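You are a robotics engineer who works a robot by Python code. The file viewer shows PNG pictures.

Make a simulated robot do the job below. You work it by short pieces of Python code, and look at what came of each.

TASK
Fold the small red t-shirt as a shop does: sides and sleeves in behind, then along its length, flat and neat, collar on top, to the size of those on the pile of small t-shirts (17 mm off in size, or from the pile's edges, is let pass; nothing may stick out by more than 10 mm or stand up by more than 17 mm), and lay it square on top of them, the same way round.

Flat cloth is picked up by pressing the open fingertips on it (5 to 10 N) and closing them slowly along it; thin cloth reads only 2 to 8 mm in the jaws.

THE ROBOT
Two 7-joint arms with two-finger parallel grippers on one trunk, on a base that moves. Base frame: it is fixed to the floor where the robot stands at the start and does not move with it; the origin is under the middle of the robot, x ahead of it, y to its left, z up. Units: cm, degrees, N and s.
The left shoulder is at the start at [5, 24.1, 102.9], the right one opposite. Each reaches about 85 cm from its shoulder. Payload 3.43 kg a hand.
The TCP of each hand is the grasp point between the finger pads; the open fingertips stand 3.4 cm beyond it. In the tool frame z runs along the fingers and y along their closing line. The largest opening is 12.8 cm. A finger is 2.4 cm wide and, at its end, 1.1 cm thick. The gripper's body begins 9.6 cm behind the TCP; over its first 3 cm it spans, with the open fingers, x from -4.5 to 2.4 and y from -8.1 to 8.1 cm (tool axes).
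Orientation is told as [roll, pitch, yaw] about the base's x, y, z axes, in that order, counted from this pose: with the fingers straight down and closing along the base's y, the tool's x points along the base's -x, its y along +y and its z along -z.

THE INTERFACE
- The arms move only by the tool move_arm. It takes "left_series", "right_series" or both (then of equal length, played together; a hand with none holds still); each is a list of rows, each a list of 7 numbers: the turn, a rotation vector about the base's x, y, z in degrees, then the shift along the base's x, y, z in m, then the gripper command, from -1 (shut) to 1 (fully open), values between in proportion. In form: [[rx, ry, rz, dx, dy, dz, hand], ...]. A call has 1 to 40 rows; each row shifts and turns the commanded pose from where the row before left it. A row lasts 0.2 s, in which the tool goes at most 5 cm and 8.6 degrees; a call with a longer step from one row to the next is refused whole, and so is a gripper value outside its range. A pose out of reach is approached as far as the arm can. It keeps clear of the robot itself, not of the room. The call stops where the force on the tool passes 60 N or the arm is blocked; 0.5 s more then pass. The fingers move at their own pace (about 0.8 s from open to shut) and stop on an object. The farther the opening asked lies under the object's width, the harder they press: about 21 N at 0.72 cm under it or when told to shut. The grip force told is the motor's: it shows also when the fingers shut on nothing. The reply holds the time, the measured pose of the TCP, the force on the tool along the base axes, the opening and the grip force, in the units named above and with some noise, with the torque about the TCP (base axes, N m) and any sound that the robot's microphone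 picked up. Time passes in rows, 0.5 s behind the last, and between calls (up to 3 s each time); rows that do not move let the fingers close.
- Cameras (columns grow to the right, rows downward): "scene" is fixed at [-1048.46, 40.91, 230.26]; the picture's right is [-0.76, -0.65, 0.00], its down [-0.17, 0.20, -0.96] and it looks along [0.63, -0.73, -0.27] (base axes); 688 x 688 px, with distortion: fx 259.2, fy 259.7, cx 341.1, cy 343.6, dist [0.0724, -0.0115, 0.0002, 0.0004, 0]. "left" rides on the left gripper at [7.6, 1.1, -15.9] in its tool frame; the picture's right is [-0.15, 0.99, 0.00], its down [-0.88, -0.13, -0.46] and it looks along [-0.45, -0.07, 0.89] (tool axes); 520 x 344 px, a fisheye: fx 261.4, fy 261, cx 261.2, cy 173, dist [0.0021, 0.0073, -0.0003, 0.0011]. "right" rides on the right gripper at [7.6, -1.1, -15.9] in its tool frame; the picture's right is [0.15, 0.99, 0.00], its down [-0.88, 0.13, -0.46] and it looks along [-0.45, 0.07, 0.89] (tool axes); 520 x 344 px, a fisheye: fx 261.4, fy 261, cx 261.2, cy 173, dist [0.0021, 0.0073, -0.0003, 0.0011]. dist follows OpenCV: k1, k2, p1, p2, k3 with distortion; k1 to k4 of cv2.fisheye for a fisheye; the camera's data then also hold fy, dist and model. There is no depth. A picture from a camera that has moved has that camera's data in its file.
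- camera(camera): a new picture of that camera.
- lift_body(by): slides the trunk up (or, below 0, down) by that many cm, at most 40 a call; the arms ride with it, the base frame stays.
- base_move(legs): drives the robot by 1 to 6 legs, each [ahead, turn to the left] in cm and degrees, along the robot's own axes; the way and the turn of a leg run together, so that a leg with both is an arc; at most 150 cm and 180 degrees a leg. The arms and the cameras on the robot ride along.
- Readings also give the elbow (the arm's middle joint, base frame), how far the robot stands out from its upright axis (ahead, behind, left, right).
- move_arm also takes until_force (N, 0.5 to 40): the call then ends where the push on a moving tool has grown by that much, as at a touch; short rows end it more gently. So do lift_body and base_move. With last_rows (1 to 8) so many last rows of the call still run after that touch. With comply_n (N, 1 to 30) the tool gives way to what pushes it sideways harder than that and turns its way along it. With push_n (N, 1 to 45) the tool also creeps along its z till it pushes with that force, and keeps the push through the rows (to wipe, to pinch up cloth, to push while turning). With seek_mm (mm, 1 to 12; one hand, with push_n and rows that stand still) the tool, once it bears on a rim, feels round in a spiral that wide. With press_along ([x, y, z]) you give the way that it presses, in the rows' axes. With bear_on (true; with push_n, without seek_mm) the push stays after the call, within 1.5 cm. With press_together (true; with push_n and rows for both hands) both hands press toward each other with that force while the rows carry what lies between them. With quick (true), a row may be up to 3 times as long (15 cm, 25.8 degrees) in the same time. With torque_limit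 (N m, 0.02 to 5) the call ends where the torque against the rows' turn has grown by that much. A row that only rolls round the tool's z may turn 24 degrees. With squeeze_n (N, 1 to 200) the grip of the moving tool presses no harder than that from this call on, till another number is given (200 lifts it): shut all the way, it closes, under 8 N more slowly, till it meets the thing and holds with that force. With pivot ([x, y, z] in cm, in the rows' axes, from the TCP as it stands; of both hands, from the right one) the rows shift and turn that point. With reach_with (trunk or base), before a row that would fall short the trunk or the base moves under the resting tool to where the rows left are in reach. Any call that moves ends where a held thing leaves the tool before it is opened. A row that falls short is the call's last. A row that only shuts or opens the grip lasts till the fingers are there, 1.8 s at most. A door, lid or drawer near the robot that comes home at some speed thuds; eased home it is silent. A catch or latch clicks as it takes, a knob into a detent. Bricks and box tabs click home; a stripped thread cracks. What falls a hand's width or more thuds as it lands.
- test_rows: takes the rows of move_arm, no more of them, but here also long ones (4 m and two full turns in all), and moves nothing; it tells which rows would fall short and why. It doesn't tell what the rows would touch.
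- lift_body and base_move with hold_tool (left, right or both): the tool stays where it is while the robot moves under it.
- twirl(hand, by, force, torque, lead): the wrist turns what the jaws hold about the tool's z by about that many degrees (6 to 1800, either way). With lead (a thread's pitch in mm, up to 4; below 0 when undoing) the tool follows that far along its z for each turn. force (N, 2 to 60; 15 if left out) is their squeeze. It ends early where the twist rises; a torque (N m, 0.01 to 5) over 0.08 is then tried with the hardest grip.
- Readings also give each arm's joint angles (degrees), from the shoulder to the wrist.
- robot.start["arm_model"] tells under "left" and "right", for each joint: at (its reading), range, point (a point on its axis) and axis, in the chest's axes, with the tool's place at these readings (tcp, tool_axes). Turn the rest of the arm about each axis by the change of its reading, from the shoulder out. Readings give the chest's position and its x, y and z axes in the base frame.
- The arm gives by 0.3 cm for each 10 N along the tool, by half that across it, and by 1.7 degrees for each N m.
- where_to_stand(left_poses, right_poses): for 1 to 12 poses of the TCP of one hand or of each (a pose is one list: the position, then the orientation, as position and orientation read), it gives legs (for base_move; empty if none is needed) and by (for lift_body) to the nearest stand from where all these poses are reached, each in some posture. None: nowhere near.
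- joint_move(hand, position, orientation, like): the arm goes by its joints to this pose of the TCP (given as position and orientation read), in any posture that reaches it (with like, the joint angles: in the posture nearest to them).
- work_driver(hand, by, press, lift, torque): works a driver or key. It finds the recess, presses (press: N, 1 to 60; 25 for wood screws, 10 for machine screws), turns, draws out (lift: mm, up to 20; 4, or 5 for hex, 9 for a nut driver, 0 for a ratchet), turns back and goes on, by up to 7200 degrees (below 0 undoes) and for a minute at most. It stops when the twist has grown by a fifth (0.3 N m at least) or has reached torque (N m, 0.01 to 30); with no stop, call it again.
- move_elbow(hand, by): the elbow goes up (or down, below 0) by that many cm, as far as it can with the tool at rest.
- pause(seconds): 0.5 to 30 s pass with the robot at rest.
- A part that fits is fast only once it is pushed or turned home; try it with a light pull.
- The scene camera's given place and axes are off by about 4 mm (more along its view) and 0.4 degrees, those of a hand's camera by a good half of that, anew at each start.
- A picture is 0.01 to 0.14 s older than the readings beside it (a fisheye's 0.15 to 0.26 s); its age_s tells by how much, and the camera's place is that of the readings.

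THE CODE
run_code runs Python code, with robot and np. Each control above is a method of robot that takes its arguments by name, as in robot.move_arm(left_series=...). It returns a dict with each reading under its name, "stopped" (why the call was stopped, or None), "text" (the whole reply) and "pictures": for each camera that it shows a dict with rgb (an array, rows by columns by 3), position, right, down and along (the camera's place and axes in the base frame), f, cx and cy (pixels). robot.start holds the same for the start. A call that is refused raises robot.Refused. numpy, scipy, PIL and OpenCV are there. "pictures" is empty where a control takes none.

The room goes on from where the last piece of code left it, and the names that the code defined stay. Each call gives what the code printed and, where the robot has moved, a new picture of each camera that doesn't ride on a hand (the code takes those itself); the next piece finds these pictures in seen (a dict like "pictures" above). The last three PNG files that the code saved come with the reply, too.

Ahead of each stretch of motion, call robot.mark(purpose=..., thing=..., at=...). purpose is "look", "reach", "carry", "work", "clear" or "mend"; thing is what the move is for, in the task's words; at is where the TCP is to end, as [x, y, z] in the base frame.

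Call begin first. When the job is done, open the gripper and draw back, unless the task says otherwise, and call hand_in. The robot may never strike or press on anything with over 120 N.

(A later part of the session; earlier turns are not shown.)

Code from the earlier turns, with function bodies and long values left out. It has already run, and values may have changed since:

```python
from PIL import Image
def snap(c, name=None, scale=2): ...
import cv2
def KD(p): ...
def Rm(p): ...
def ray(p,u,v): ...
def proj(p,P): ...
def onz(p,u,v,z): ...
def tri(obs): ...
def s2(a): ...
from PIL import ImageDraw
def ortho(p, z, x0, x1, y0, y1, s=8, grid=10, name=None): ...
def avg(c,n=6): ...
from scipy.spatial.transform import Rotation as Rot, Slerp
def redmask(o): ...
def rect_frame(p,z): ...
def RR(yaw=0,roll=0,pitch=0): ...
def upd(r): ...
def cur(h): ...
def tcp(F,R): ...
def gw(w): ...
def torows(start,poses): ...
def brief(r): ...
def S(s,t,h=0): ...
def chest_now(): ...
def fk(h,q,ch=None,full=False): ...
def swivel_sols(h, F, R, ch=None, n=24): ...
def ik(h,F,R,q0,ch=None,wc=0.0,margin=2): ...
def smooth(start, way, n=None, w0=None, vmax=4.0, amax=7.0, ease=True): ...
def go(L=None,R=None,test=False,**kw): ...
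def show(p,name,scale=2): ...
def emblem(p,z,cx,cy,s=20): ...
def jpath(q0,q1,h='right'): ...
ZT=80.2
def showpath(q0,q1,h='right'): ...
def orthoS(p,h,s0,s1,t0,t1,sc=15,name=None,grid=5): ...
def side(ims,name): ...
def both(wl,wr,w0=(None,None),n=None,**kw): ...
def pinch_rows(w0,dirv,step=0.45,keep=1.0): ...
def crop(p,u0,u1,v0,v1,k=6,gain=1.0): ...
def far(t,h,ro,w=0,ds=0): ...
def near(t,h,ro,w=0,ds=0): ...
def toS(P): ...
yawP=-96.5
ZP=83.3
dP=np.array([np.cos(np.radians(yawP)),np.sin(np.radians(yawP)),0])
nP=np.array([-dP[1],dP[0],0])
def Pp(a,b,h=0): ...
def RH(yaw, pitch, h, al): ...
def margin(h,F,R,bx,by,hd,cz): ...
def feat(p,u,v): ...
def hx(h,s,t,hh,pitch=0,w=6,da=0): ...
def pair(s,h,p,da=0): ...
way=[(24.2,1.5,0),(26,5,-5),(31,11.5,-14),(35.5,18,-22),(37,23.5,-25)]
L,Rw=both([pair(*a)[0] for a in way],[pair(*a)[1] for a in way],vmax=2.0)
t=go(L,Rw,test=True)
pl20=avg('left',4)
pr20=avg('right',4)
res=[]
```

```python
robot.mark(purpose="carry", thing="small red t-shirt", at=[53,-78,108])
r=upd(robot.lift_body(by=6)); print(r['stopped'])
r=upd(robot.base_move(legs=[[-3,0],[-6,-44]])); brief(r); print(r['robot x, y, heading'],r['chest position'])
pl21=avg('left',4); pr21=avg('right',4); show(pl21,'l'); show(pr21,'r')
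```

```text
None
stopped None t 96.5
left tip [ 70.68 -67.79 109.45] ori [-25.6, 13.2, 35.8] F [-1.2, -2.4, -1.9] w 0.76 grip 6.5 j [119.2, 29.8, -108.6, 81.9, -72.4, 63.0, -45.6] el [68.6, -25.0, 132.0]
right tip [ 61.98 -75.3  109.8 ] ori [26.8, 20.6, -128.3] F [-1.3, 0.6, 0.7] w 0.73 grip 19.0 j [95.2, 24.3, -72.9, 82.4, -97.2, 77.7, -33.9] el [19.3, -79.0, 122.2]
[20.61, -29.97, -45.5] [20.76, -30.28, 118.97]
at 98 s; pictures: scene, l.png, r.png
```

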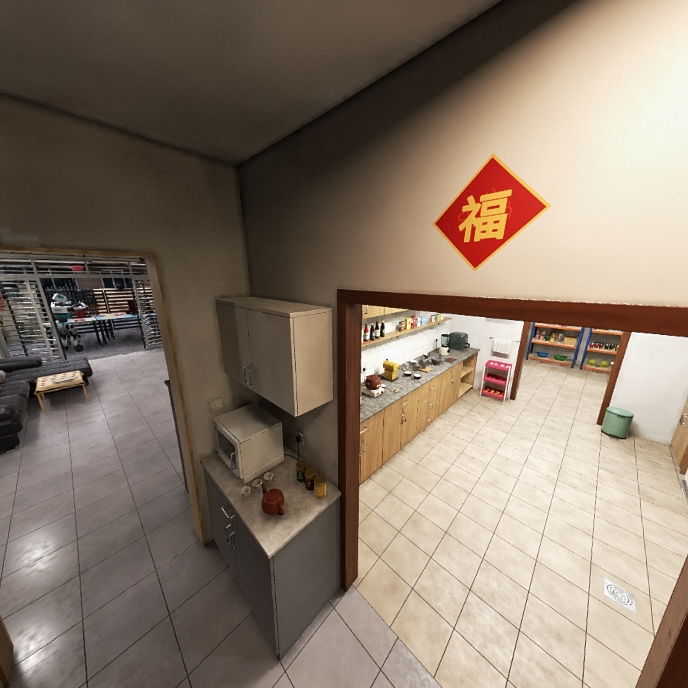

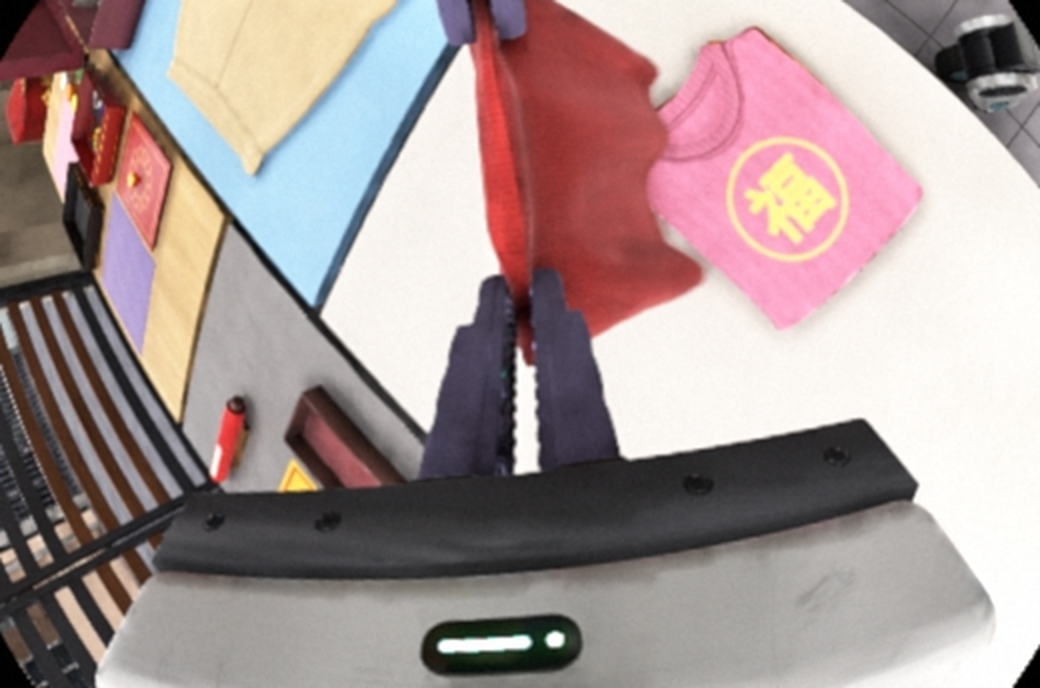

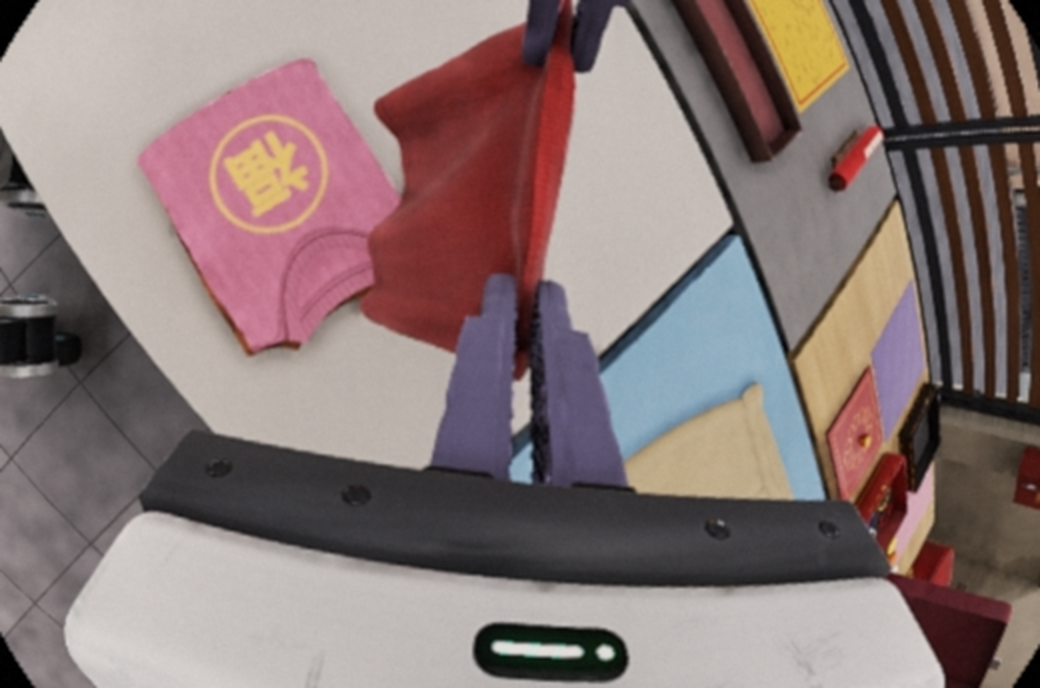

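```python
GB=dict(b=5.45,al=12,ar=20,db=0.0,yaw=0.0)
def pp(a,h,p,w=0,dB=0):
    y=yawP+GB['yaw']; d=np.array([np.cos(np.radians(y)),np.sin(np.radians(y)),0]); n=np.array([-d[1],d[0],0]); c=Pp(a,GB['db'],h)
    return (c+(GB['b']+dB)*n+[0,0,0.25],RH(y,p,'left',GB['al']),w),(c-(GB['b']+dB)*n+[0,0,0.45],RH(y,p,'right',GB['ar']),w)
def toP(P):
    d=np.asarray(P)-Pp(0,0,0); return np.stack([d@dP,d@nP,d[...,2]],-1)
def rigid(goal,n):
    # both hands as one body: turn about their middle, so their spacing holds
    (Fl,Rl),(Fr,Rr_)=cur('left'),cur('right'); (Gl,Ql,wl),(Gr,Qr,wr)=goal
    c0,c1=(Fl+Fr)/2,(Gl+Gr)/2; v0,v1=(Fl-Fr)/2,(Gl-Gr)/2
    dy=np.arctan2(v1[1],v1[0])-np.arctan2(v0[1],v0[0]); dy=(dy+np.pi)%(2*np.pi)-np.pi
    Z=lambda a: Rot.from_rotvec([0,0,a]); v1b=Z(-dy).apply(v1)
    sl=Slerp([0,1],Rot.concatenate([Rl,Z(-dy)*Ql])); sr=Slerp([0,1],Rot.concatenate([Rr_,Z(-dy)*Qr]))
    L=[];Rw=[]
    for u in np.arange(1,n+1)/n:
        u=0.25*u+0.75*(3*u*u-2*u**3); u=min(u,1); c=c0+(c1-c0)*u; v=Z(dy*u).apply(v0+(v1b-v0)*u)
        L.append((c+v,Z(dy*u)*sl(u),wl)); Rw.append((c-v,Z(dy*u)*sr(u),wr))
    return L,Rw
L,Rw=rigid(pp(25,22.5,-36),14)
nxt=[(26,19,-38),(22,16,-38),(14,9,-36),(6,3.5,-33),(2.3,2,-30),(-1,2.5,-22),(-1.5,8,-15)]
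t=go(L+[pp(*a)[0] for a in nxt],Rw+[pp(*a)[1] for a in nxt],test=True)
if 'every row' in t:
    go(L,Rw)
    pl22=avg('left',6); pr22=avg('right',6); show(pl22,'l'); show(pr22,'r')
```

```text
every row is in reach
stopped None t 100.9
left tip [ 64.31 -78.88 106.06] ori [-36.7, 9.5, -13.5] F [-2.8, -1.2, -1.4] w 0.76 grip 6.5 j [99.6, 14.4, -91.8, 52.9, -62.2, 64.2, -109.6] el [66.7, -34.5, 124.0]
right tip [ 53.47 -77.62 106.26] ori [37.9, 16.1, -174.5] F [-0.7, -0.6, 0.6] w 0.7 grip 18.5 j [98.2, 20.6, -85.1, 102.6, -121.6, 102.2, 30.4] el [21.0, -78.1, 123.4]
at 102 s; pictures: scene, l.png, r.png
```

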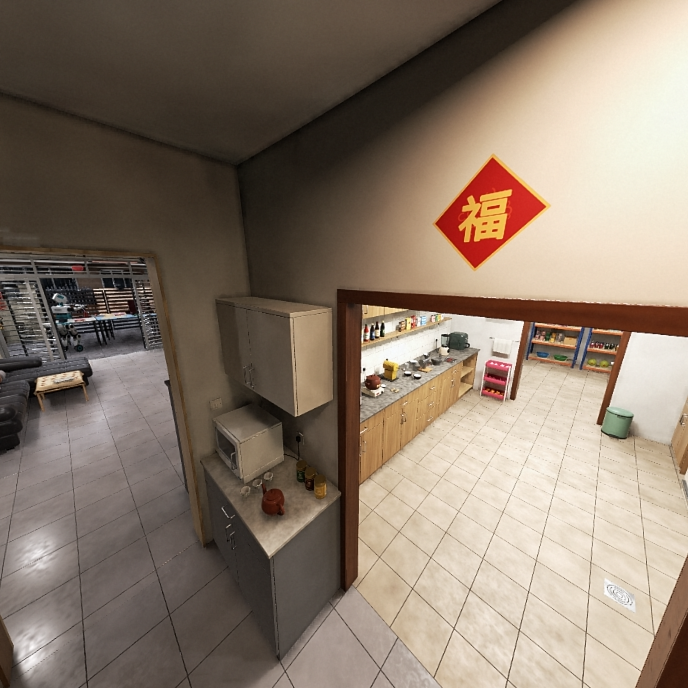

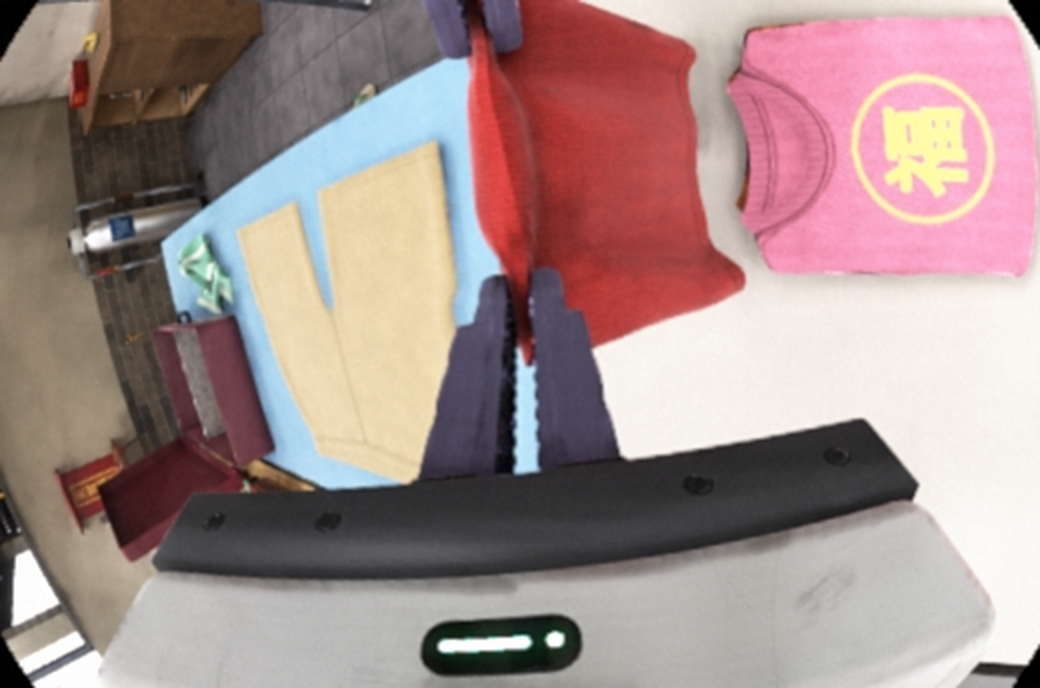

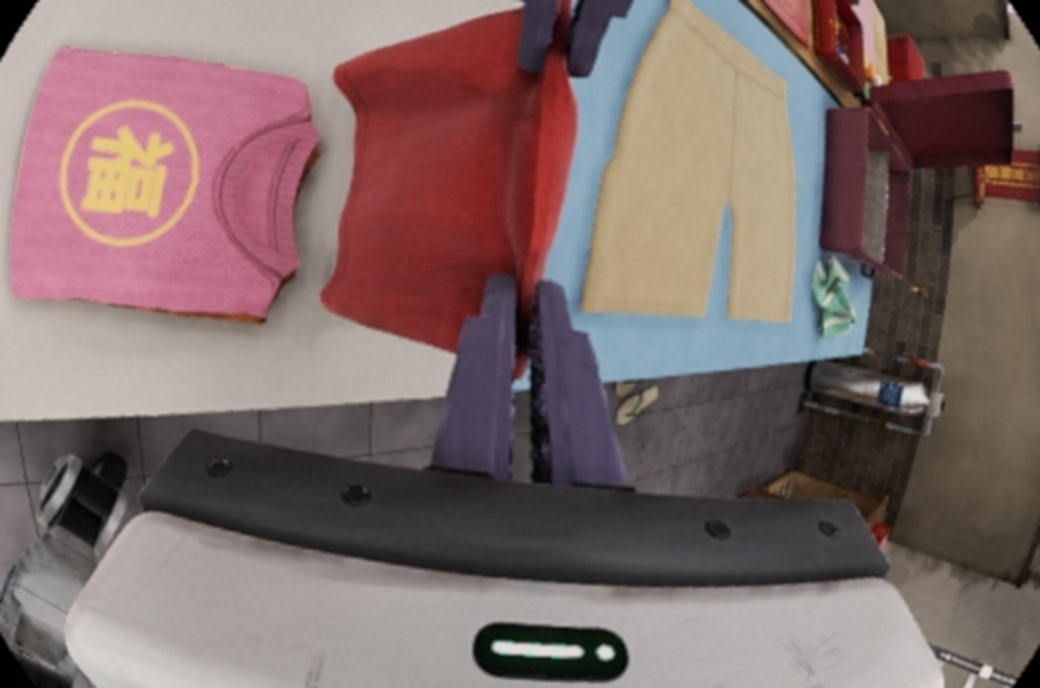

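```python
def orthoP(p,h,a0=-5,a1=29,b0=-14,b1=14,sc=20,grid=5):
    As=a1-(np.arange(int((a1-a0)*sc))+.5)/sc; Bs=b1-(np.arange(int((b1-b0)*sc))+.5)/sc
    A,B=np.meshgrid(As,Bs,indexing='ij'); P=Pp(0,0,h)+A[...,None]*dP+B[...,None]*nP
    uv=proj(p,P).astype(np.float32); im=Image.fromarray(cv2.remap(p['rgb'],uv[...,0],uv[...,1],cv2.INTER_CUBIC)); d=ImageDraw.Draw(im,'RGBA')
    if grid:
        for x in np.arange(np.ceil(a0/grid)*grid,a1,grid):
            d.line([(0,(a1-x)*sc),(im.width,(a1-x)*sc)],fill=(0,255,255,90)); d.text((2,(a1-x)*sc),f'{x:g}',fill=(0,0,255,255))
        for y in np.arange(np.ceil(b0/grid)*grid,b1,grid):
            d.line([((b1-y)*sc,0),((b1-y)*sc,im.height)],fill=(0,255,255,90)); d.text(((b1-y)*sc+2,2),f'{y:g}',fill=(0,0,255,255))
    return im
side([orthoP(pl22,0),orthoP(pr22,0)],'o')
for k,(a,b) in {'hem L':((745,281),(334,72)),'hem R':((695,52),(321,299)),'pile emb':((923,149),(130,173)),'pile neckR':((727,88),(299,262)),'pile neckL':((740,210),(322,136))}.items():
    X,e=tri([feat(pl22,*a),feat(pr22,*b)]); print(k,toP(X).round(1),e)
print(toP(onz(*feat(pl22,700,180),ZP+5)).round(1),toP(onz(*feat(pr22,354,150),ZP+5)).round(1))
print(toP(pl22['position']),toP(pr22['position']))
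```

```text
hem L [21.4  8.8  2.5] [array([0.2, 0.4]), array([0.1, 0.4])]
hem R [23.2 -7.8  2.4] [array([-0.1,  0.3]), array([-0.2,  0.2])]
pile emb [ 8.1 -0.  -2.3] [array([-0.2,  0.5]), array([-0.3,  0.4])]
pile neckR [22.  -5.3 -0.5] [array([0.2, 0.3]), array([0. , 0.3])]
pile neckL [21.4  3.8  2.8] [array([-0.1,  0.4]), array([-0.3,  0.3])]
[23.3  1.5  5. ] [23.3  2.8  5. ]
[12.06176761  1.90601634 38.65      ] [11.81225734 -4.91440501 39.17      ]
at 102 s; pictures: o.png
```

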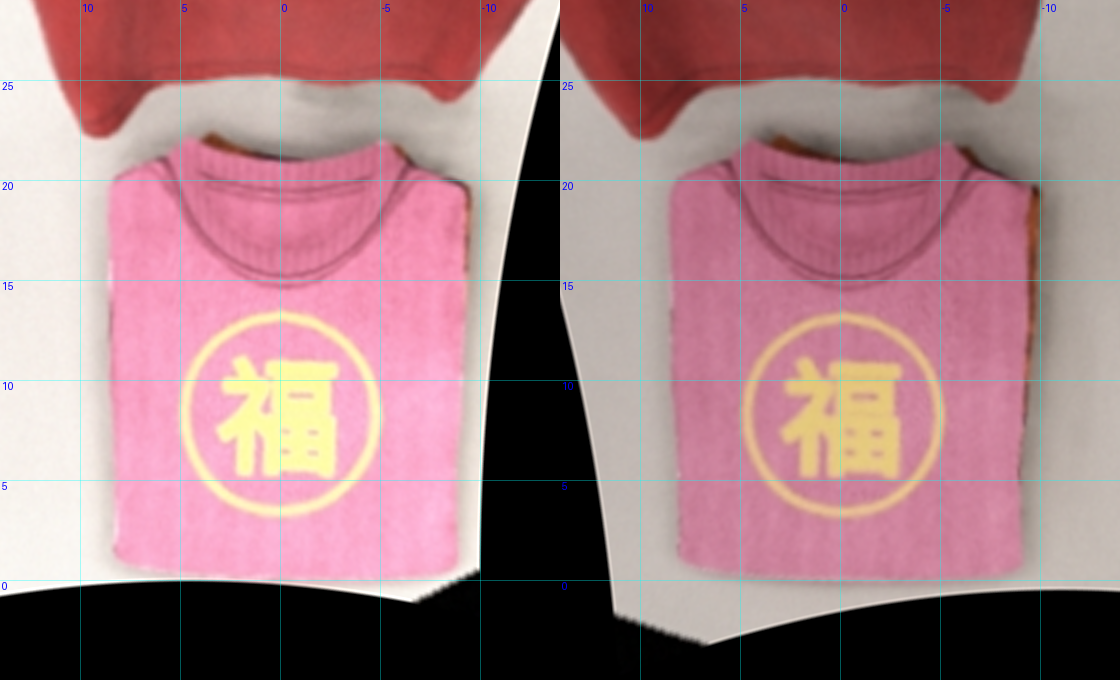

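```python
GB['db']=-0.5
way=[(25.2,18.2,-38),(23,16.7,-38),(19.5,15.3,-38),(12,9,-38),(6.5,4.3,-38),(2.8,2.1,-38)]
L,Rw=both([pp(*a)[0] for a in way],[pp(*a)[1] for a in way],vmax=1.5)
print(len(L))
nxt=[(1.5,2.3,-35),(-0.5,2.8,-28),(-1.5,8,-18)]
t=go(L+[pp(*a)[0] for a in nxt],Rw+[pp(*a)[1] for a in nxt],test=True)
if 'every row' in t:
    robot.mark(purpose="carry", thing="small red t-shirt", at=list(map(float,tcp(*pp(*way[-1])[1][:2]))))
    go(L,Rw)
    pl23=avg('left',6); pr23=avg('right',6); show(pl23,'l'); show(pr23,'r')
    side([orthoP(pl23,2),orthoP(pr23,2)],'o')
```

```text
30
every row is in reach
stopped None t 108.0
left tip [ 66.23 -56.75  85.65] ori [-38.6, 9.5, -14.2] F [-1.8, -3.7, -1.0] w 0.76 grip 6.3 j [81.9, 56.9, -102.2, 100.1, -72.1, 38.3, -115.8] el [72.1, -12.8, 115.9]
right tip [ 55.42 -55.54  85.87] ori [39.6, 15.3, -173.8] F [-1.7, -1.8, 0.7] w 0.73 grip 18.2 j [84.3, -16.1, -109.9, 93.6, -127.4, 101.5, 67.2] el [34.7, -64.2, 115.4]
at 111 s; pictures: scene, l.png, r.png, o.png
```

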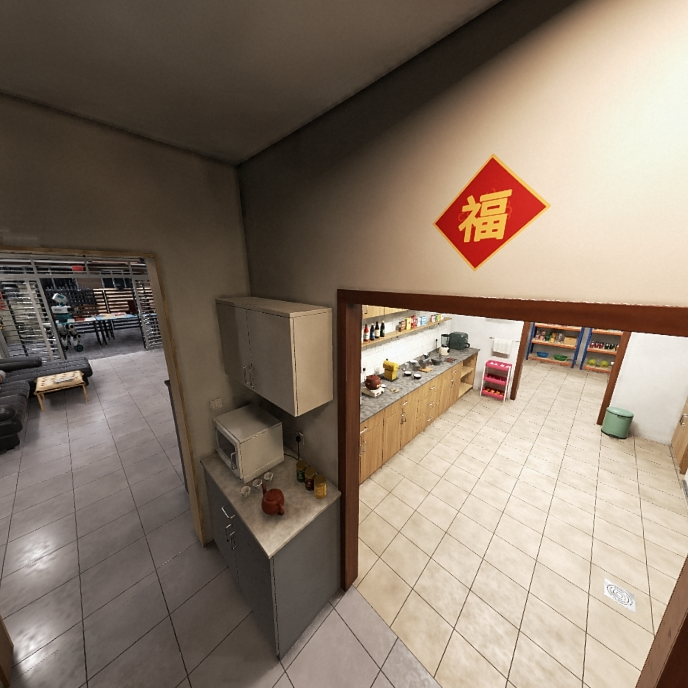

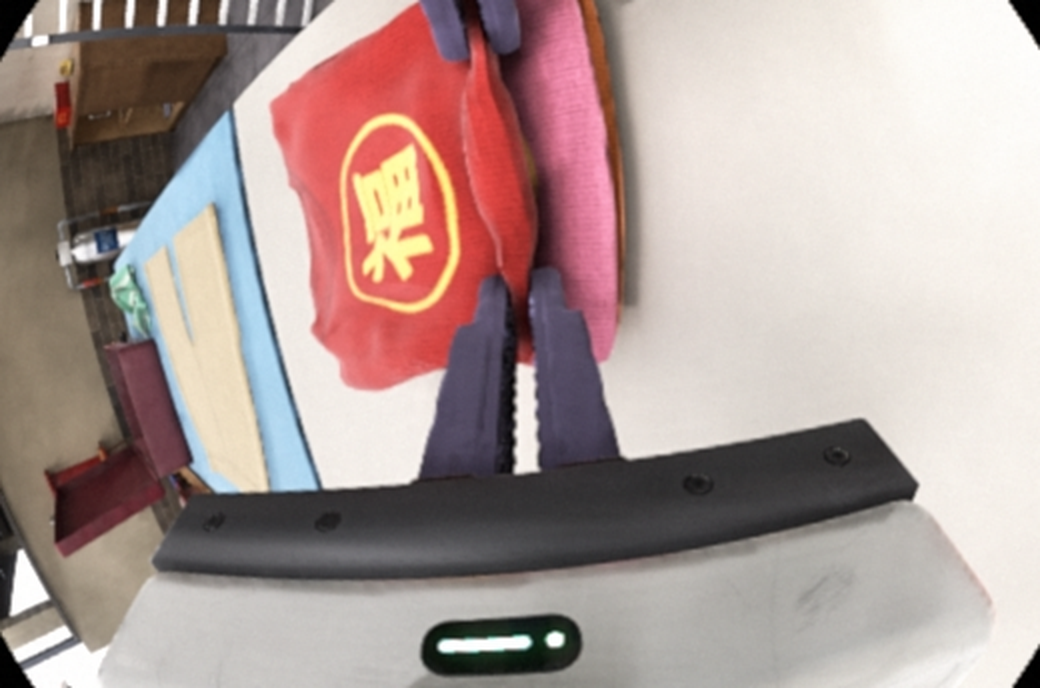

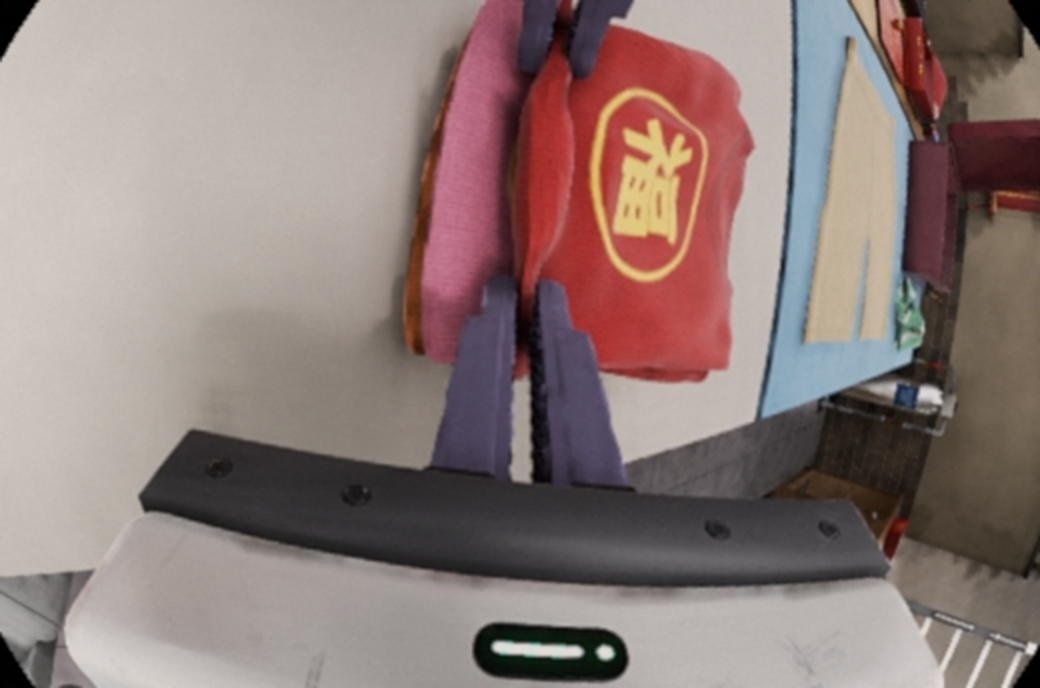

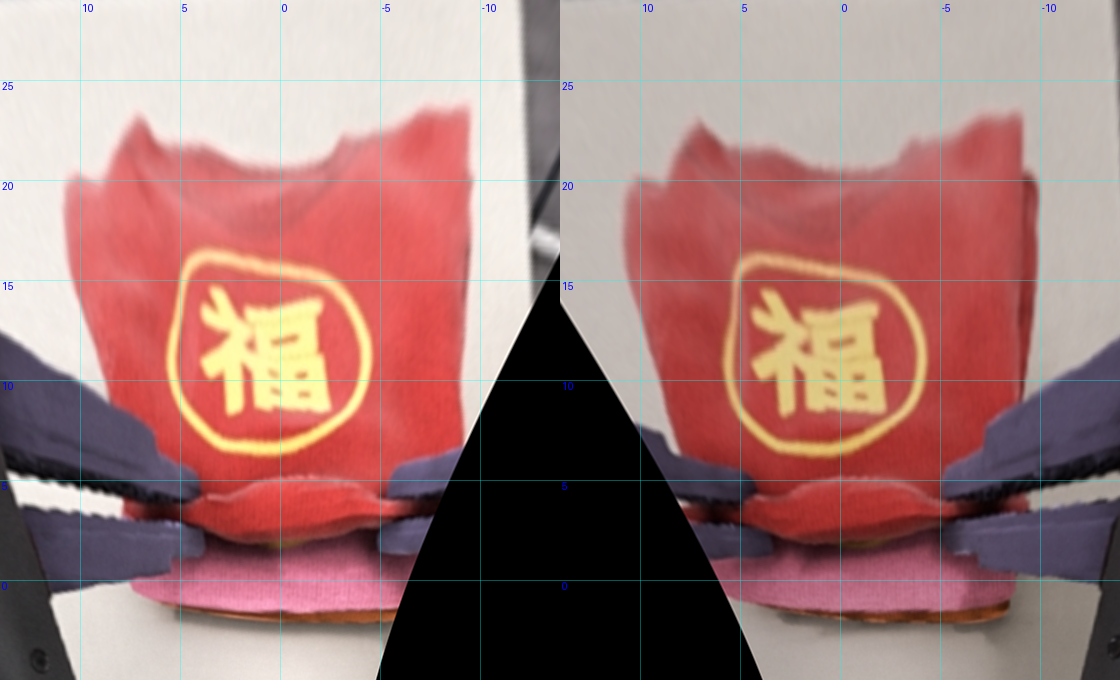

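```python
def ppx(a,h,p,b,al,ar,db=None):
    GB.update(b=b,al=al,ar=ar)
    if db is not None: GB['db']=db
    return pp(a,h,p)
way=[(5,5.5,-38,5.45,12,20),(11,12,-40,5.5,15,21),(18,18.5,-42,5.6,19,23),(24.5,22,-44,5.6,21,24)]
W=[ppx(*a) for a in way]
L,Rw=both([w[0] for w in W],[w[1] for w in W],vmax=2.2)
nxt=[(25,18.2,-44),(19.5,15.3,-42),(12,9,-40),(2.8,2.1,-38)]
t=go(L+[pp(*a)[0] for a in nxt],Rw+[pp(*a)[1] for a in nxt],test=True)
if 'every row' in t:
    robot.mark(purpose="mend", thing="small red t-shirt", at=list(map(float,tcp(*W[-1][1][:2]))))
    go(L,Rw)
    pl24=avg('left',6); pr24=avg('right',6); show(pl24,'l'); show(pr24,'r')
    side([orthoP(pl24,0,a1=32),orthoP(pr24,0,a1=32)],'o')
```

```text
every row is in reach
stopped None t 115.1
left tip [ 63.96 -78.26 105.54] ori [-45.8, 15.2, -21.0] F [-3.1, -0.5, -3.3] w 0.73 grip 6.4 j [93.1, 18.5, -85.9, 52.2, -54.5, 63.5, -122.0] el [68.1, -33.0, 120.7]
right tip [ 52.86 -77.04 105.78] ori [46.5, 17.3, -169.1] F [-0.9, -1.2, 0.2] w 0.7 grip 18.2 j [109.6, 20.1, -101.7, 110.8, -121.1, 94.0, 41.1] el [20.4, -77.0, 128.5]
at 117 s; pictures: scene, l.png, r.png, o.png
```

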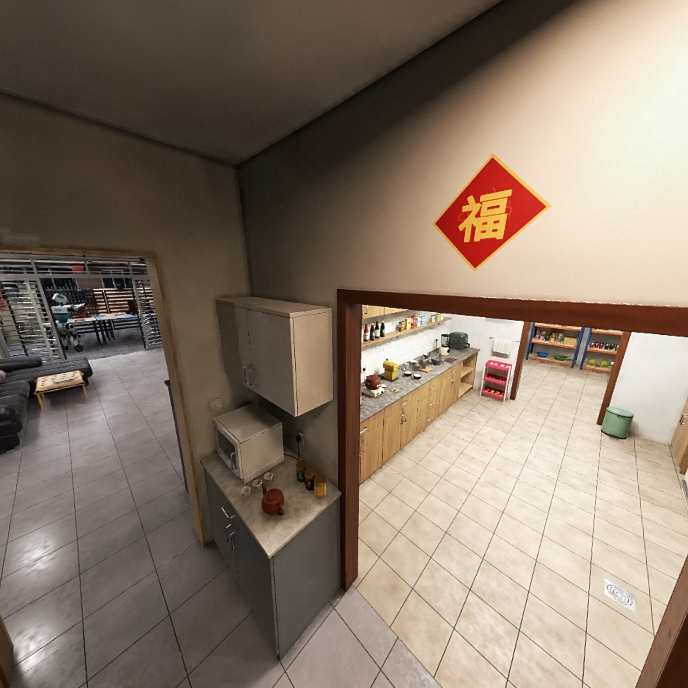

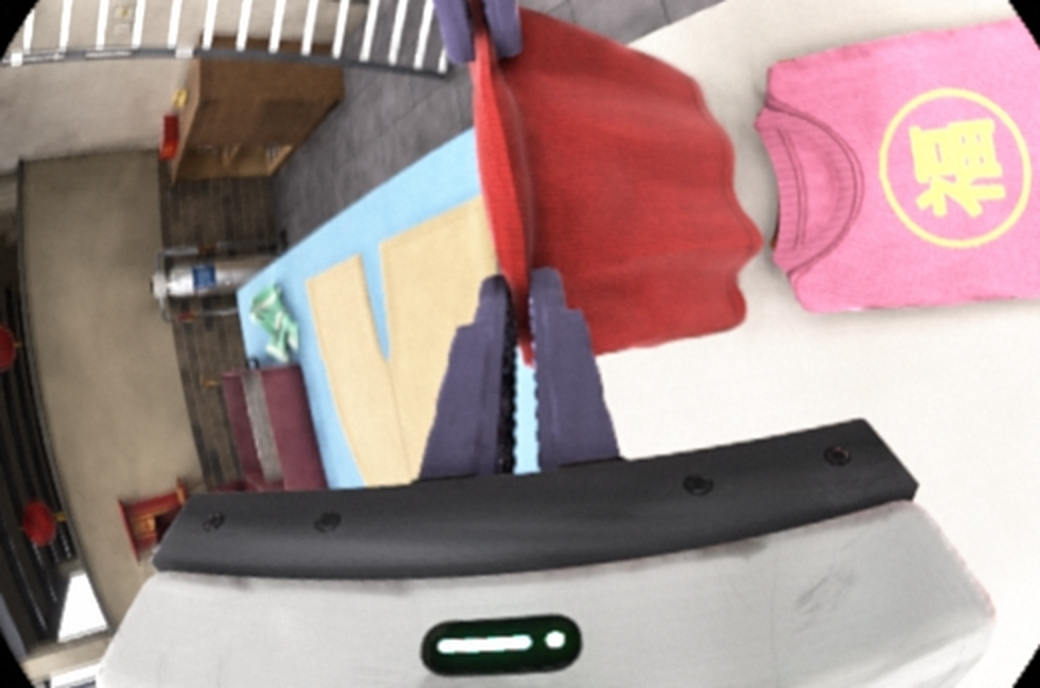

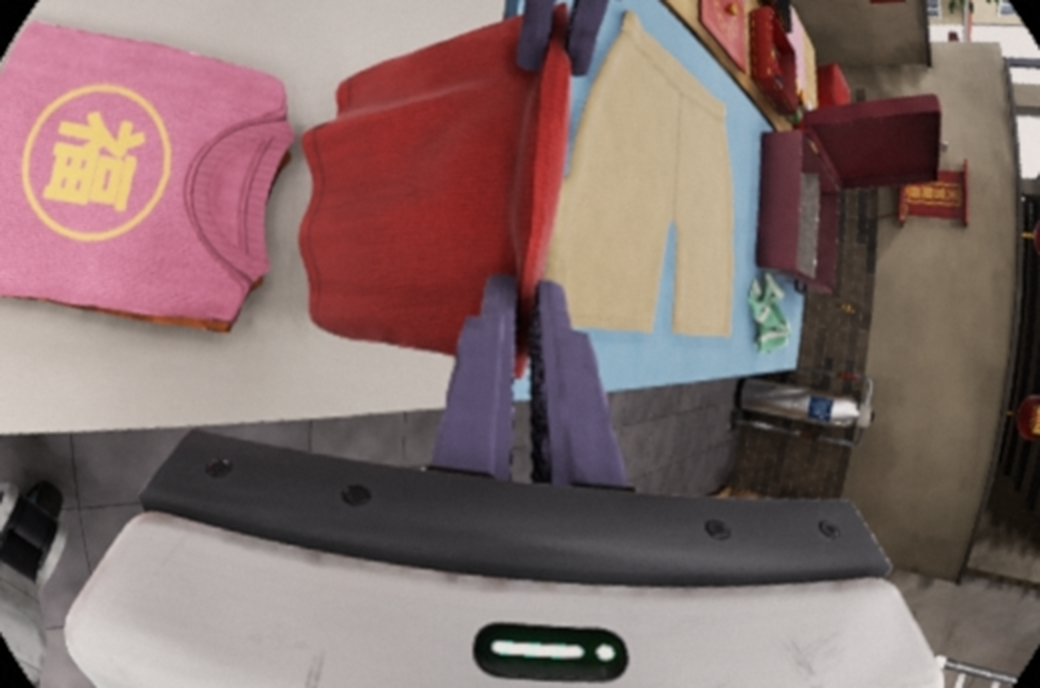

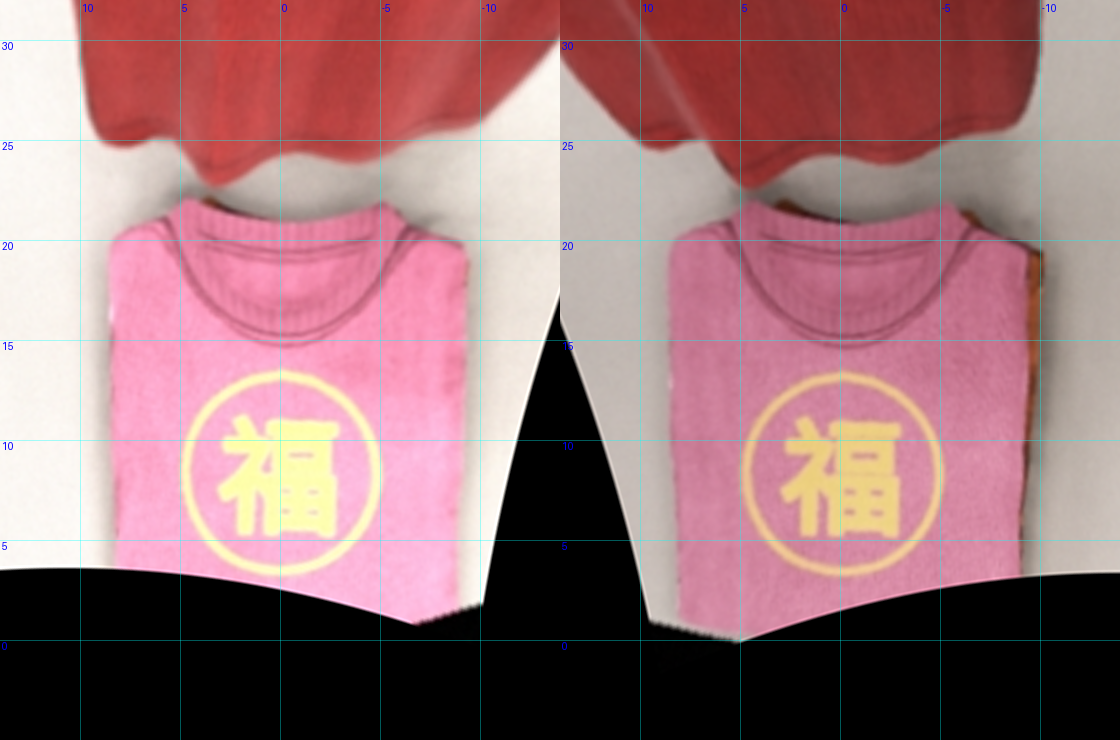

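```python
way=[(24.9,18.2,-44,5.6,21,24,-0.9),(22.8,16.7,-44,5.6,21,24,-0.9),(19.3,15.3,-43,5.6,21,24,-0.9),(12,9,-41,5.6,20,24,-0.8),(6.5,4.3,-40,5.6,18,23.5,-0.6),(2.8,2.0,-39,5.6,16,23,-0.45)]
W=[ppx(*a) for a in way]
L,Rw=both([w[0] for w in W],[w[1] for w in W],vmax=1.6)
t=go(L,Rw,test=True)
if 'every row' in t:
    robot.mark(purpose="carry", thing="small red t-shirt", at=list(map(float,tcp(*W[-1][1][:2]))))
    go(L,Rw)
    pl25=avg('left',6); pr25=avg('right',6); show(pl25,'l'); show(pr25,'r')
    side([orthoP(pl25,2),orthoP(pr25,2)],'o'); print(toP(pl25['position']),toP(pr25['position']))
```

```text
every row is in reach
stopped None t 122.7
left tip [ 66.54 -56.83  85.59] ori [-40.0, 12.3, -17.0] F [-3.4, -2.5, -1.4] w 0.76 grip 5.8 j [77.5, 56.2, -96.9, 95.0, -64.7, 42.8, -125.3] el [72.0, -13.0, 114.6]
right tip [ 55.38 -55.5   85.72] ori [41.2, 17.6, -171.8] F [-1.7, -1.7, 1.4] w 0.73 grip 18.4 j [84.5, -16.1, -111.9, 96.0, -130.0, 101.2, 69.6] el [34.7, -64.3, 115.4]
[-11.00467678   3.21490107  17.69      ] [-11.19623753  -6.49922805  17.93      ]
at 123 s; pictures: scene, l.png, r.png, o.png
```

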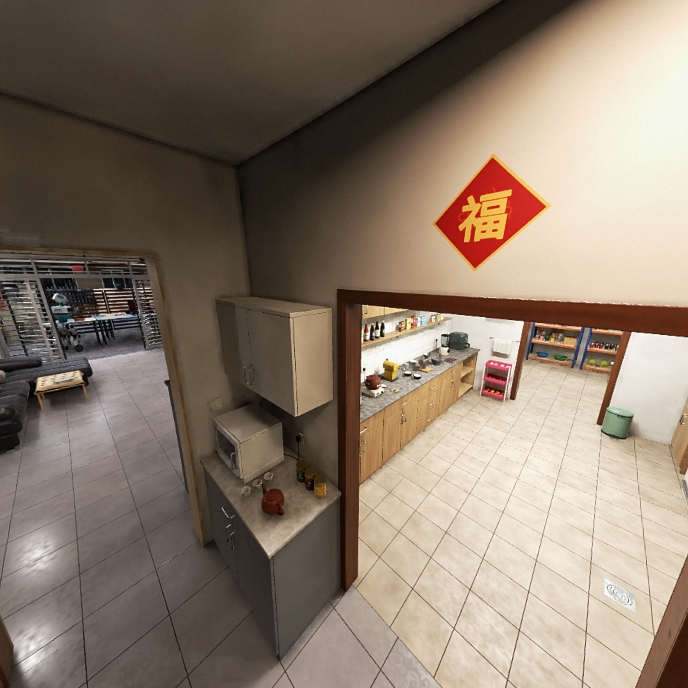

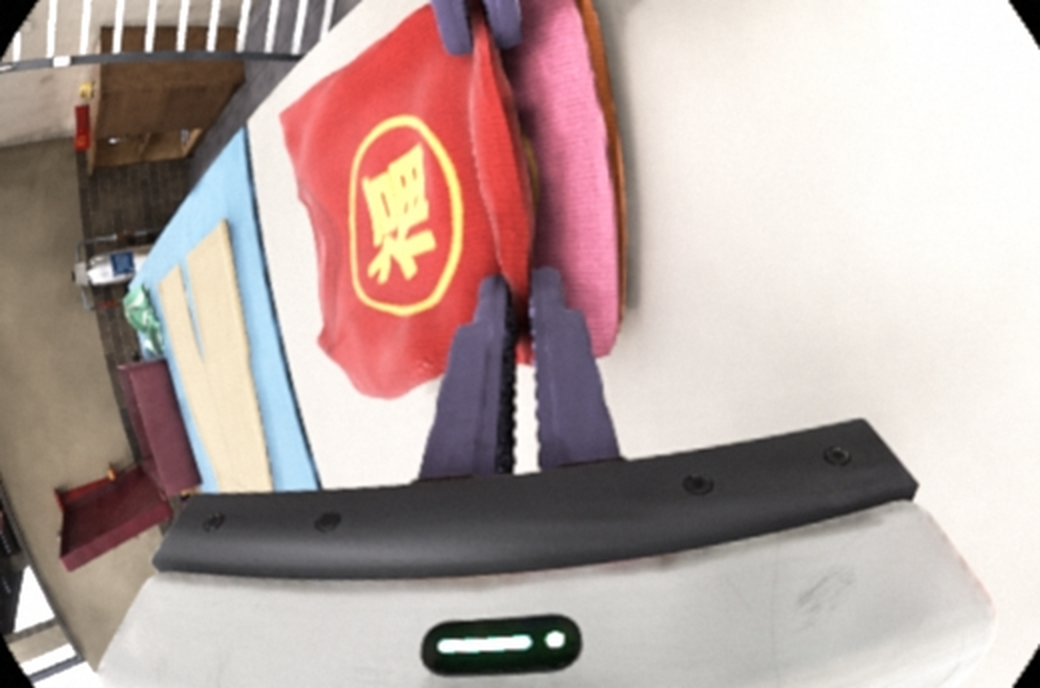

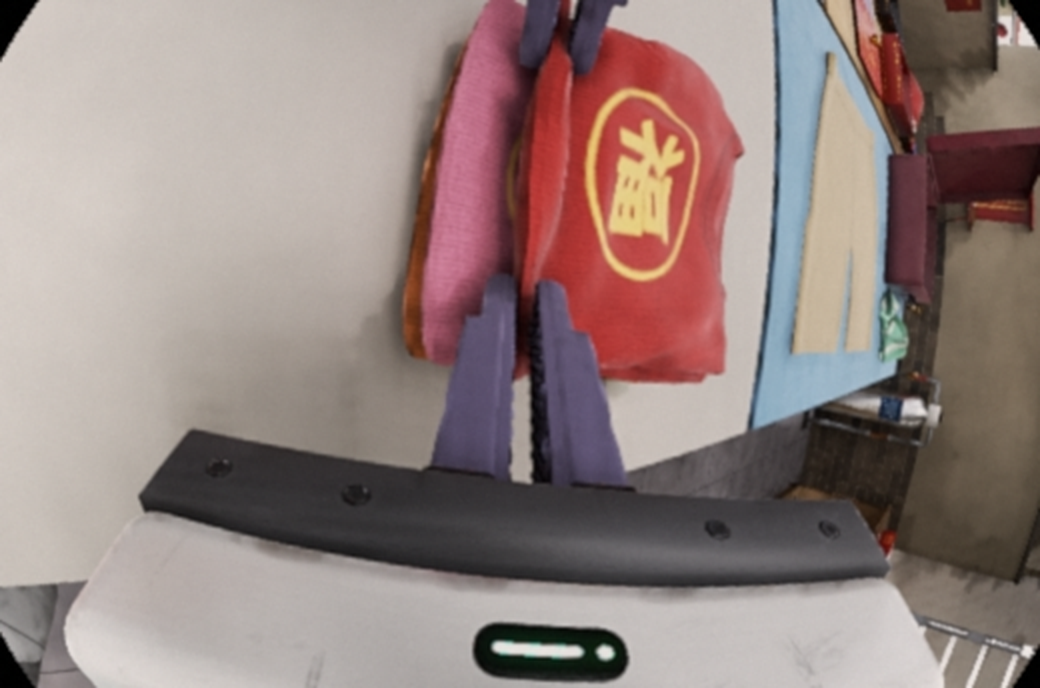

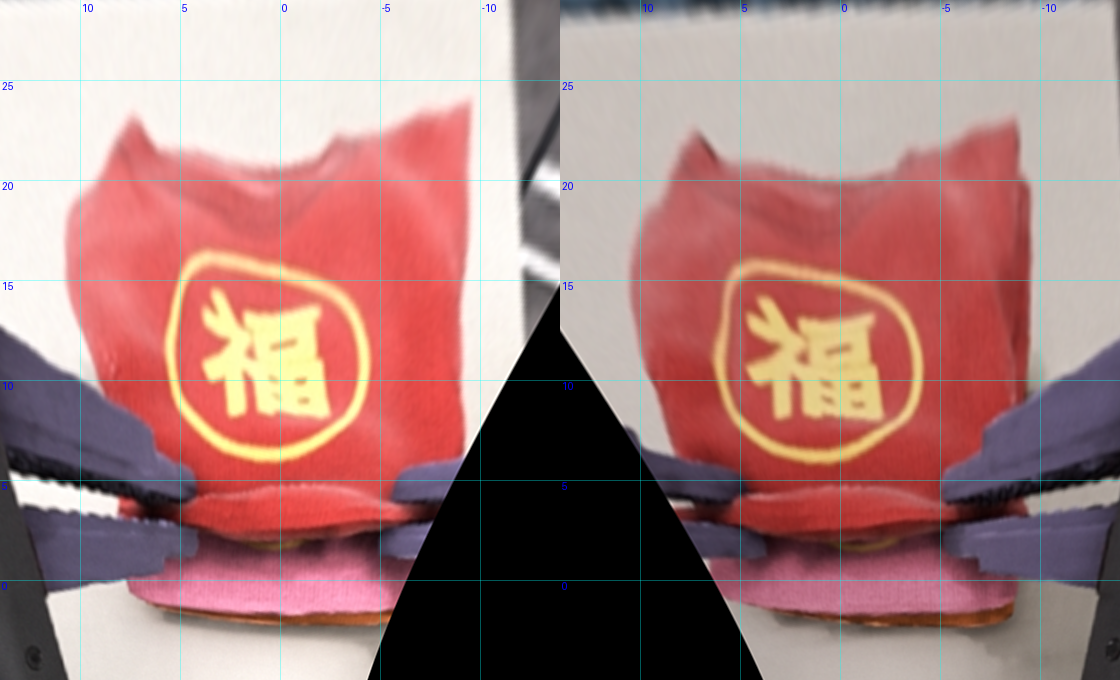

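```python
robot.mark(purpose="clear", thing="small red t-shirt", at=[51,-61,97])
rel=[(2.8,2.0,-39,1.7),(2.6,2.05,-39,1.7),(2.2,2.1,-38,2.5),(1.5,2.1,-36,2.8),(0.7,2.1,-34,2.8),(-0.2,2.2,-31,2.8),(-1.0,2.7,-28,2.8),(-1.5,4.0,-25,2.8),(-1.4,6,-22,2.8)]
L=[pp(a,h,p,w)[0] for a,h,p,w in rel]; Rw=[pp(a,h,p,w)[1] for a,h,p,w in rel]
GB.update(al=14,ar=18)
L+=smooth(L[-1][:2],[pp(2,9.5,-18,3,1.5)[0],pp(10.5,10.5,-12,3,4.2)[0]],n=8,w0=2.8)
Rw+=smooth(Rw[-1][:2],[pp(2,9.5,-18,3,1.5)[1],pp(10.5,10.5,-12,3,3.6)[1]],n=8,w0=2.8)
t=go(L,Rw,test=True)
if 'every row' in t:
    go(L,Rw)
    pl26=avg('left',8); pr26=avg('right',8); show(pl26,'l'); show(pr26,'r')
    side([orthoP(pl26,2),orthoP(pr26,2)],'o'); print(toP(pl26['position']),toP(pr26['position']))
```

```text
every row is in reach
stopped None t 126.6
left tip [ 69.82 -64.84  94.03] ori [-12.3, 13.7, -9.6] F [-1.7, 0.4, -3.2] w 2.81 grip 0.0 j [95.1, 21.9, -99.2, 55.3, -64.7, 80.2, -111.6] el [69.0, -31.3, 121.1]
right tip [ 50.95 -62.66  94.25] ori [12.6, 17.7, 177.6] F [-0.7, -0.1, 0.9] w 2.81 grip 0.1 j [88.3, 18.9, -87.4, 113.9, -112.3, 91.6, 52.8] el [22.1, -77.8, 118.0]
[ 5.10223689  6.63020956 30.67      ] [ 4.92331375 -8.40670457 31.07      ]
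at 127 s; pictures: scene, l.png, r.png, o.png
```

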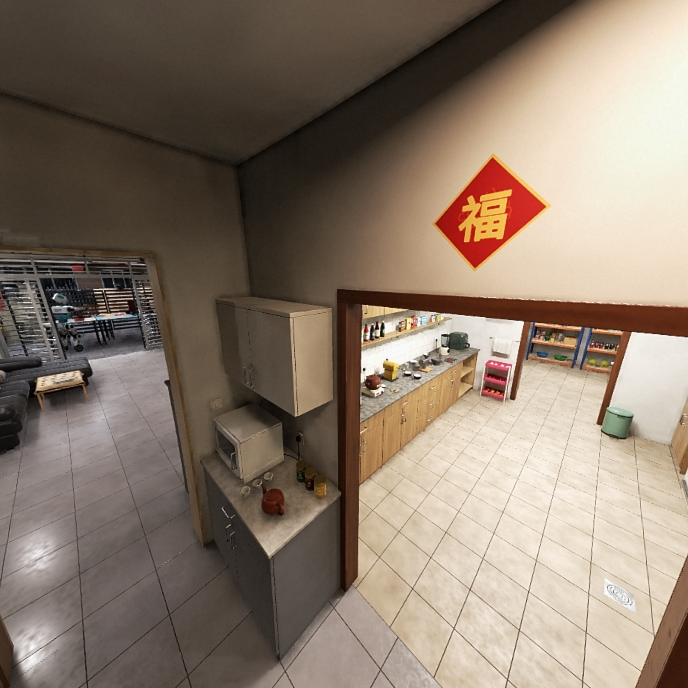

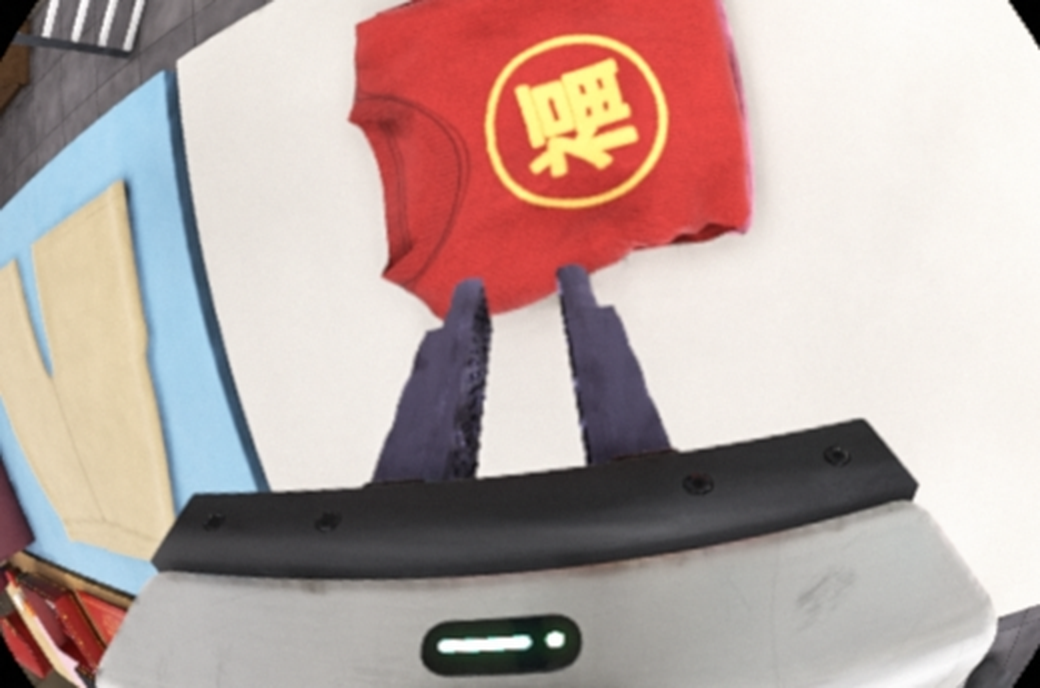

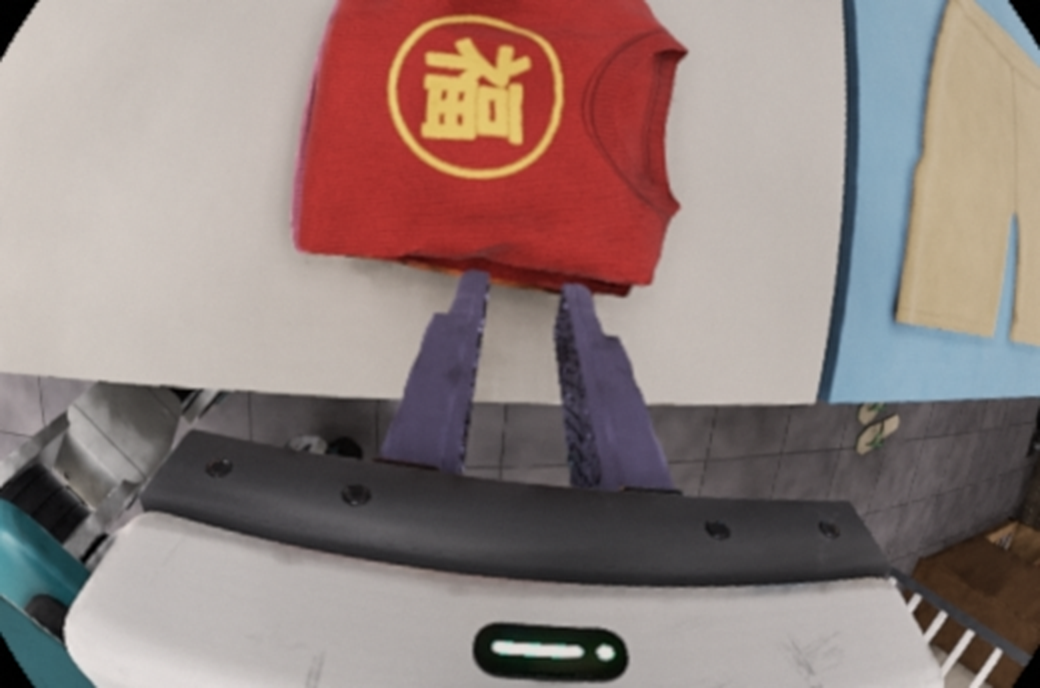

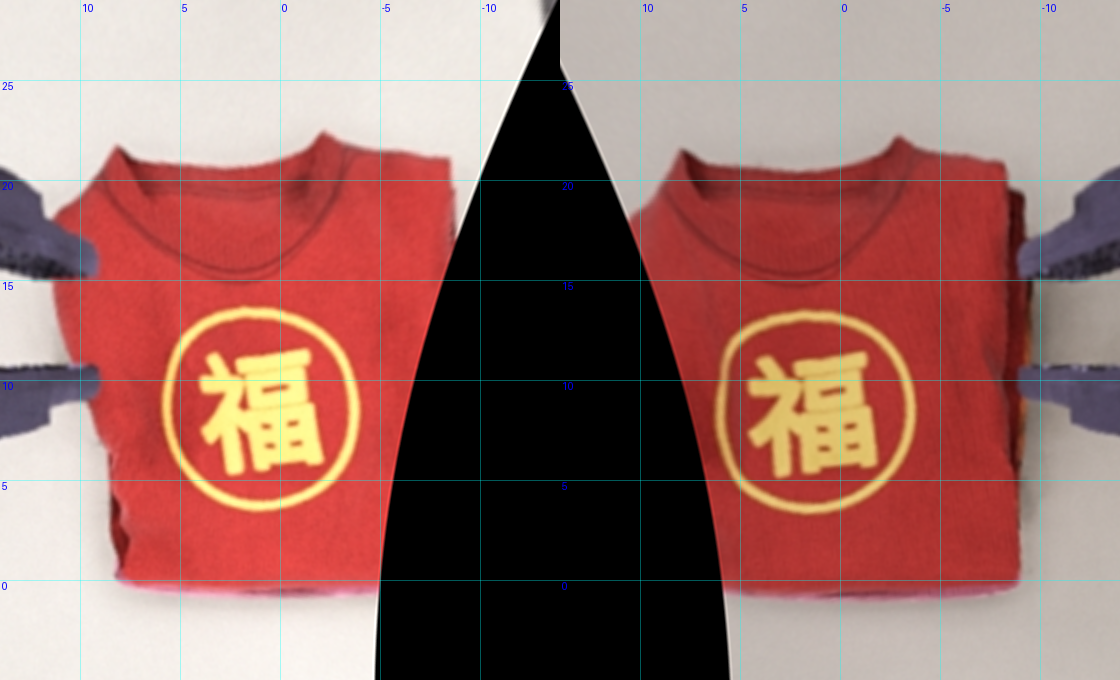

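```python
def hp(h,a,b,hh,p,al,w=0): return (Pp(a,b,hh),RH(yawP,p,h,al),w)
robot.mark(purpose="mend", thing="small red t-shirt", at=list(map(float,tcp(*hp('right',17,-3.2,1.7,-20,22)[:2]))))
wl=[hp('left',16,6.6,5.5,-24,16),hp('left',17.2,6.0,1.75,-25,16)]
wr=[hp('right',16,-4.2,5.5,-19,22),hp('right',17.2,-3.2,1.8,-20,22)]
L,Rw=both(wl,wr,w0=(2.8,2.8),vmax=1.8)
t=go(L+[hp('left',18,3.6,1.75,-25,16)],Rw+[hp('right',16.8,-5.2,1.8,-20,22)],test=True)
if 'every row' in t:
    go(L,Rw)
    pl27=avg('left',4); pr27=avg('right',4); show(pl27,'l'); show(pr27,'r')
    side([orthoP(pl27,2),orthoP(pr27,2)],'o')
```

```text
every row is in reach
stopped None t 129.2
left tip [ 65.8  -71.15  85.51] ori [-26.4, 14.3, -13.6] F [0.4, 1.7, 6.8] w 0.0 grip 16.3 j [82.1, 19.7, -95.4, 55.2, -66.3, 60.9, -117.4] el [68.3, -32.2, 114.5]
right tip [ 56.55 -69.97  85.6 ] ori [21.4, 20.7, -178.8] F [-4.0, 2.7, 10.9] w 0.0 grip 15.8 j [81.0, 16.5, -97.5, 98.4, -129.7, 79.7, 45.2] el [22.9, -76.9, 113.9]
at 129 s; pictures: scene, l.png, r.png, o.png
```

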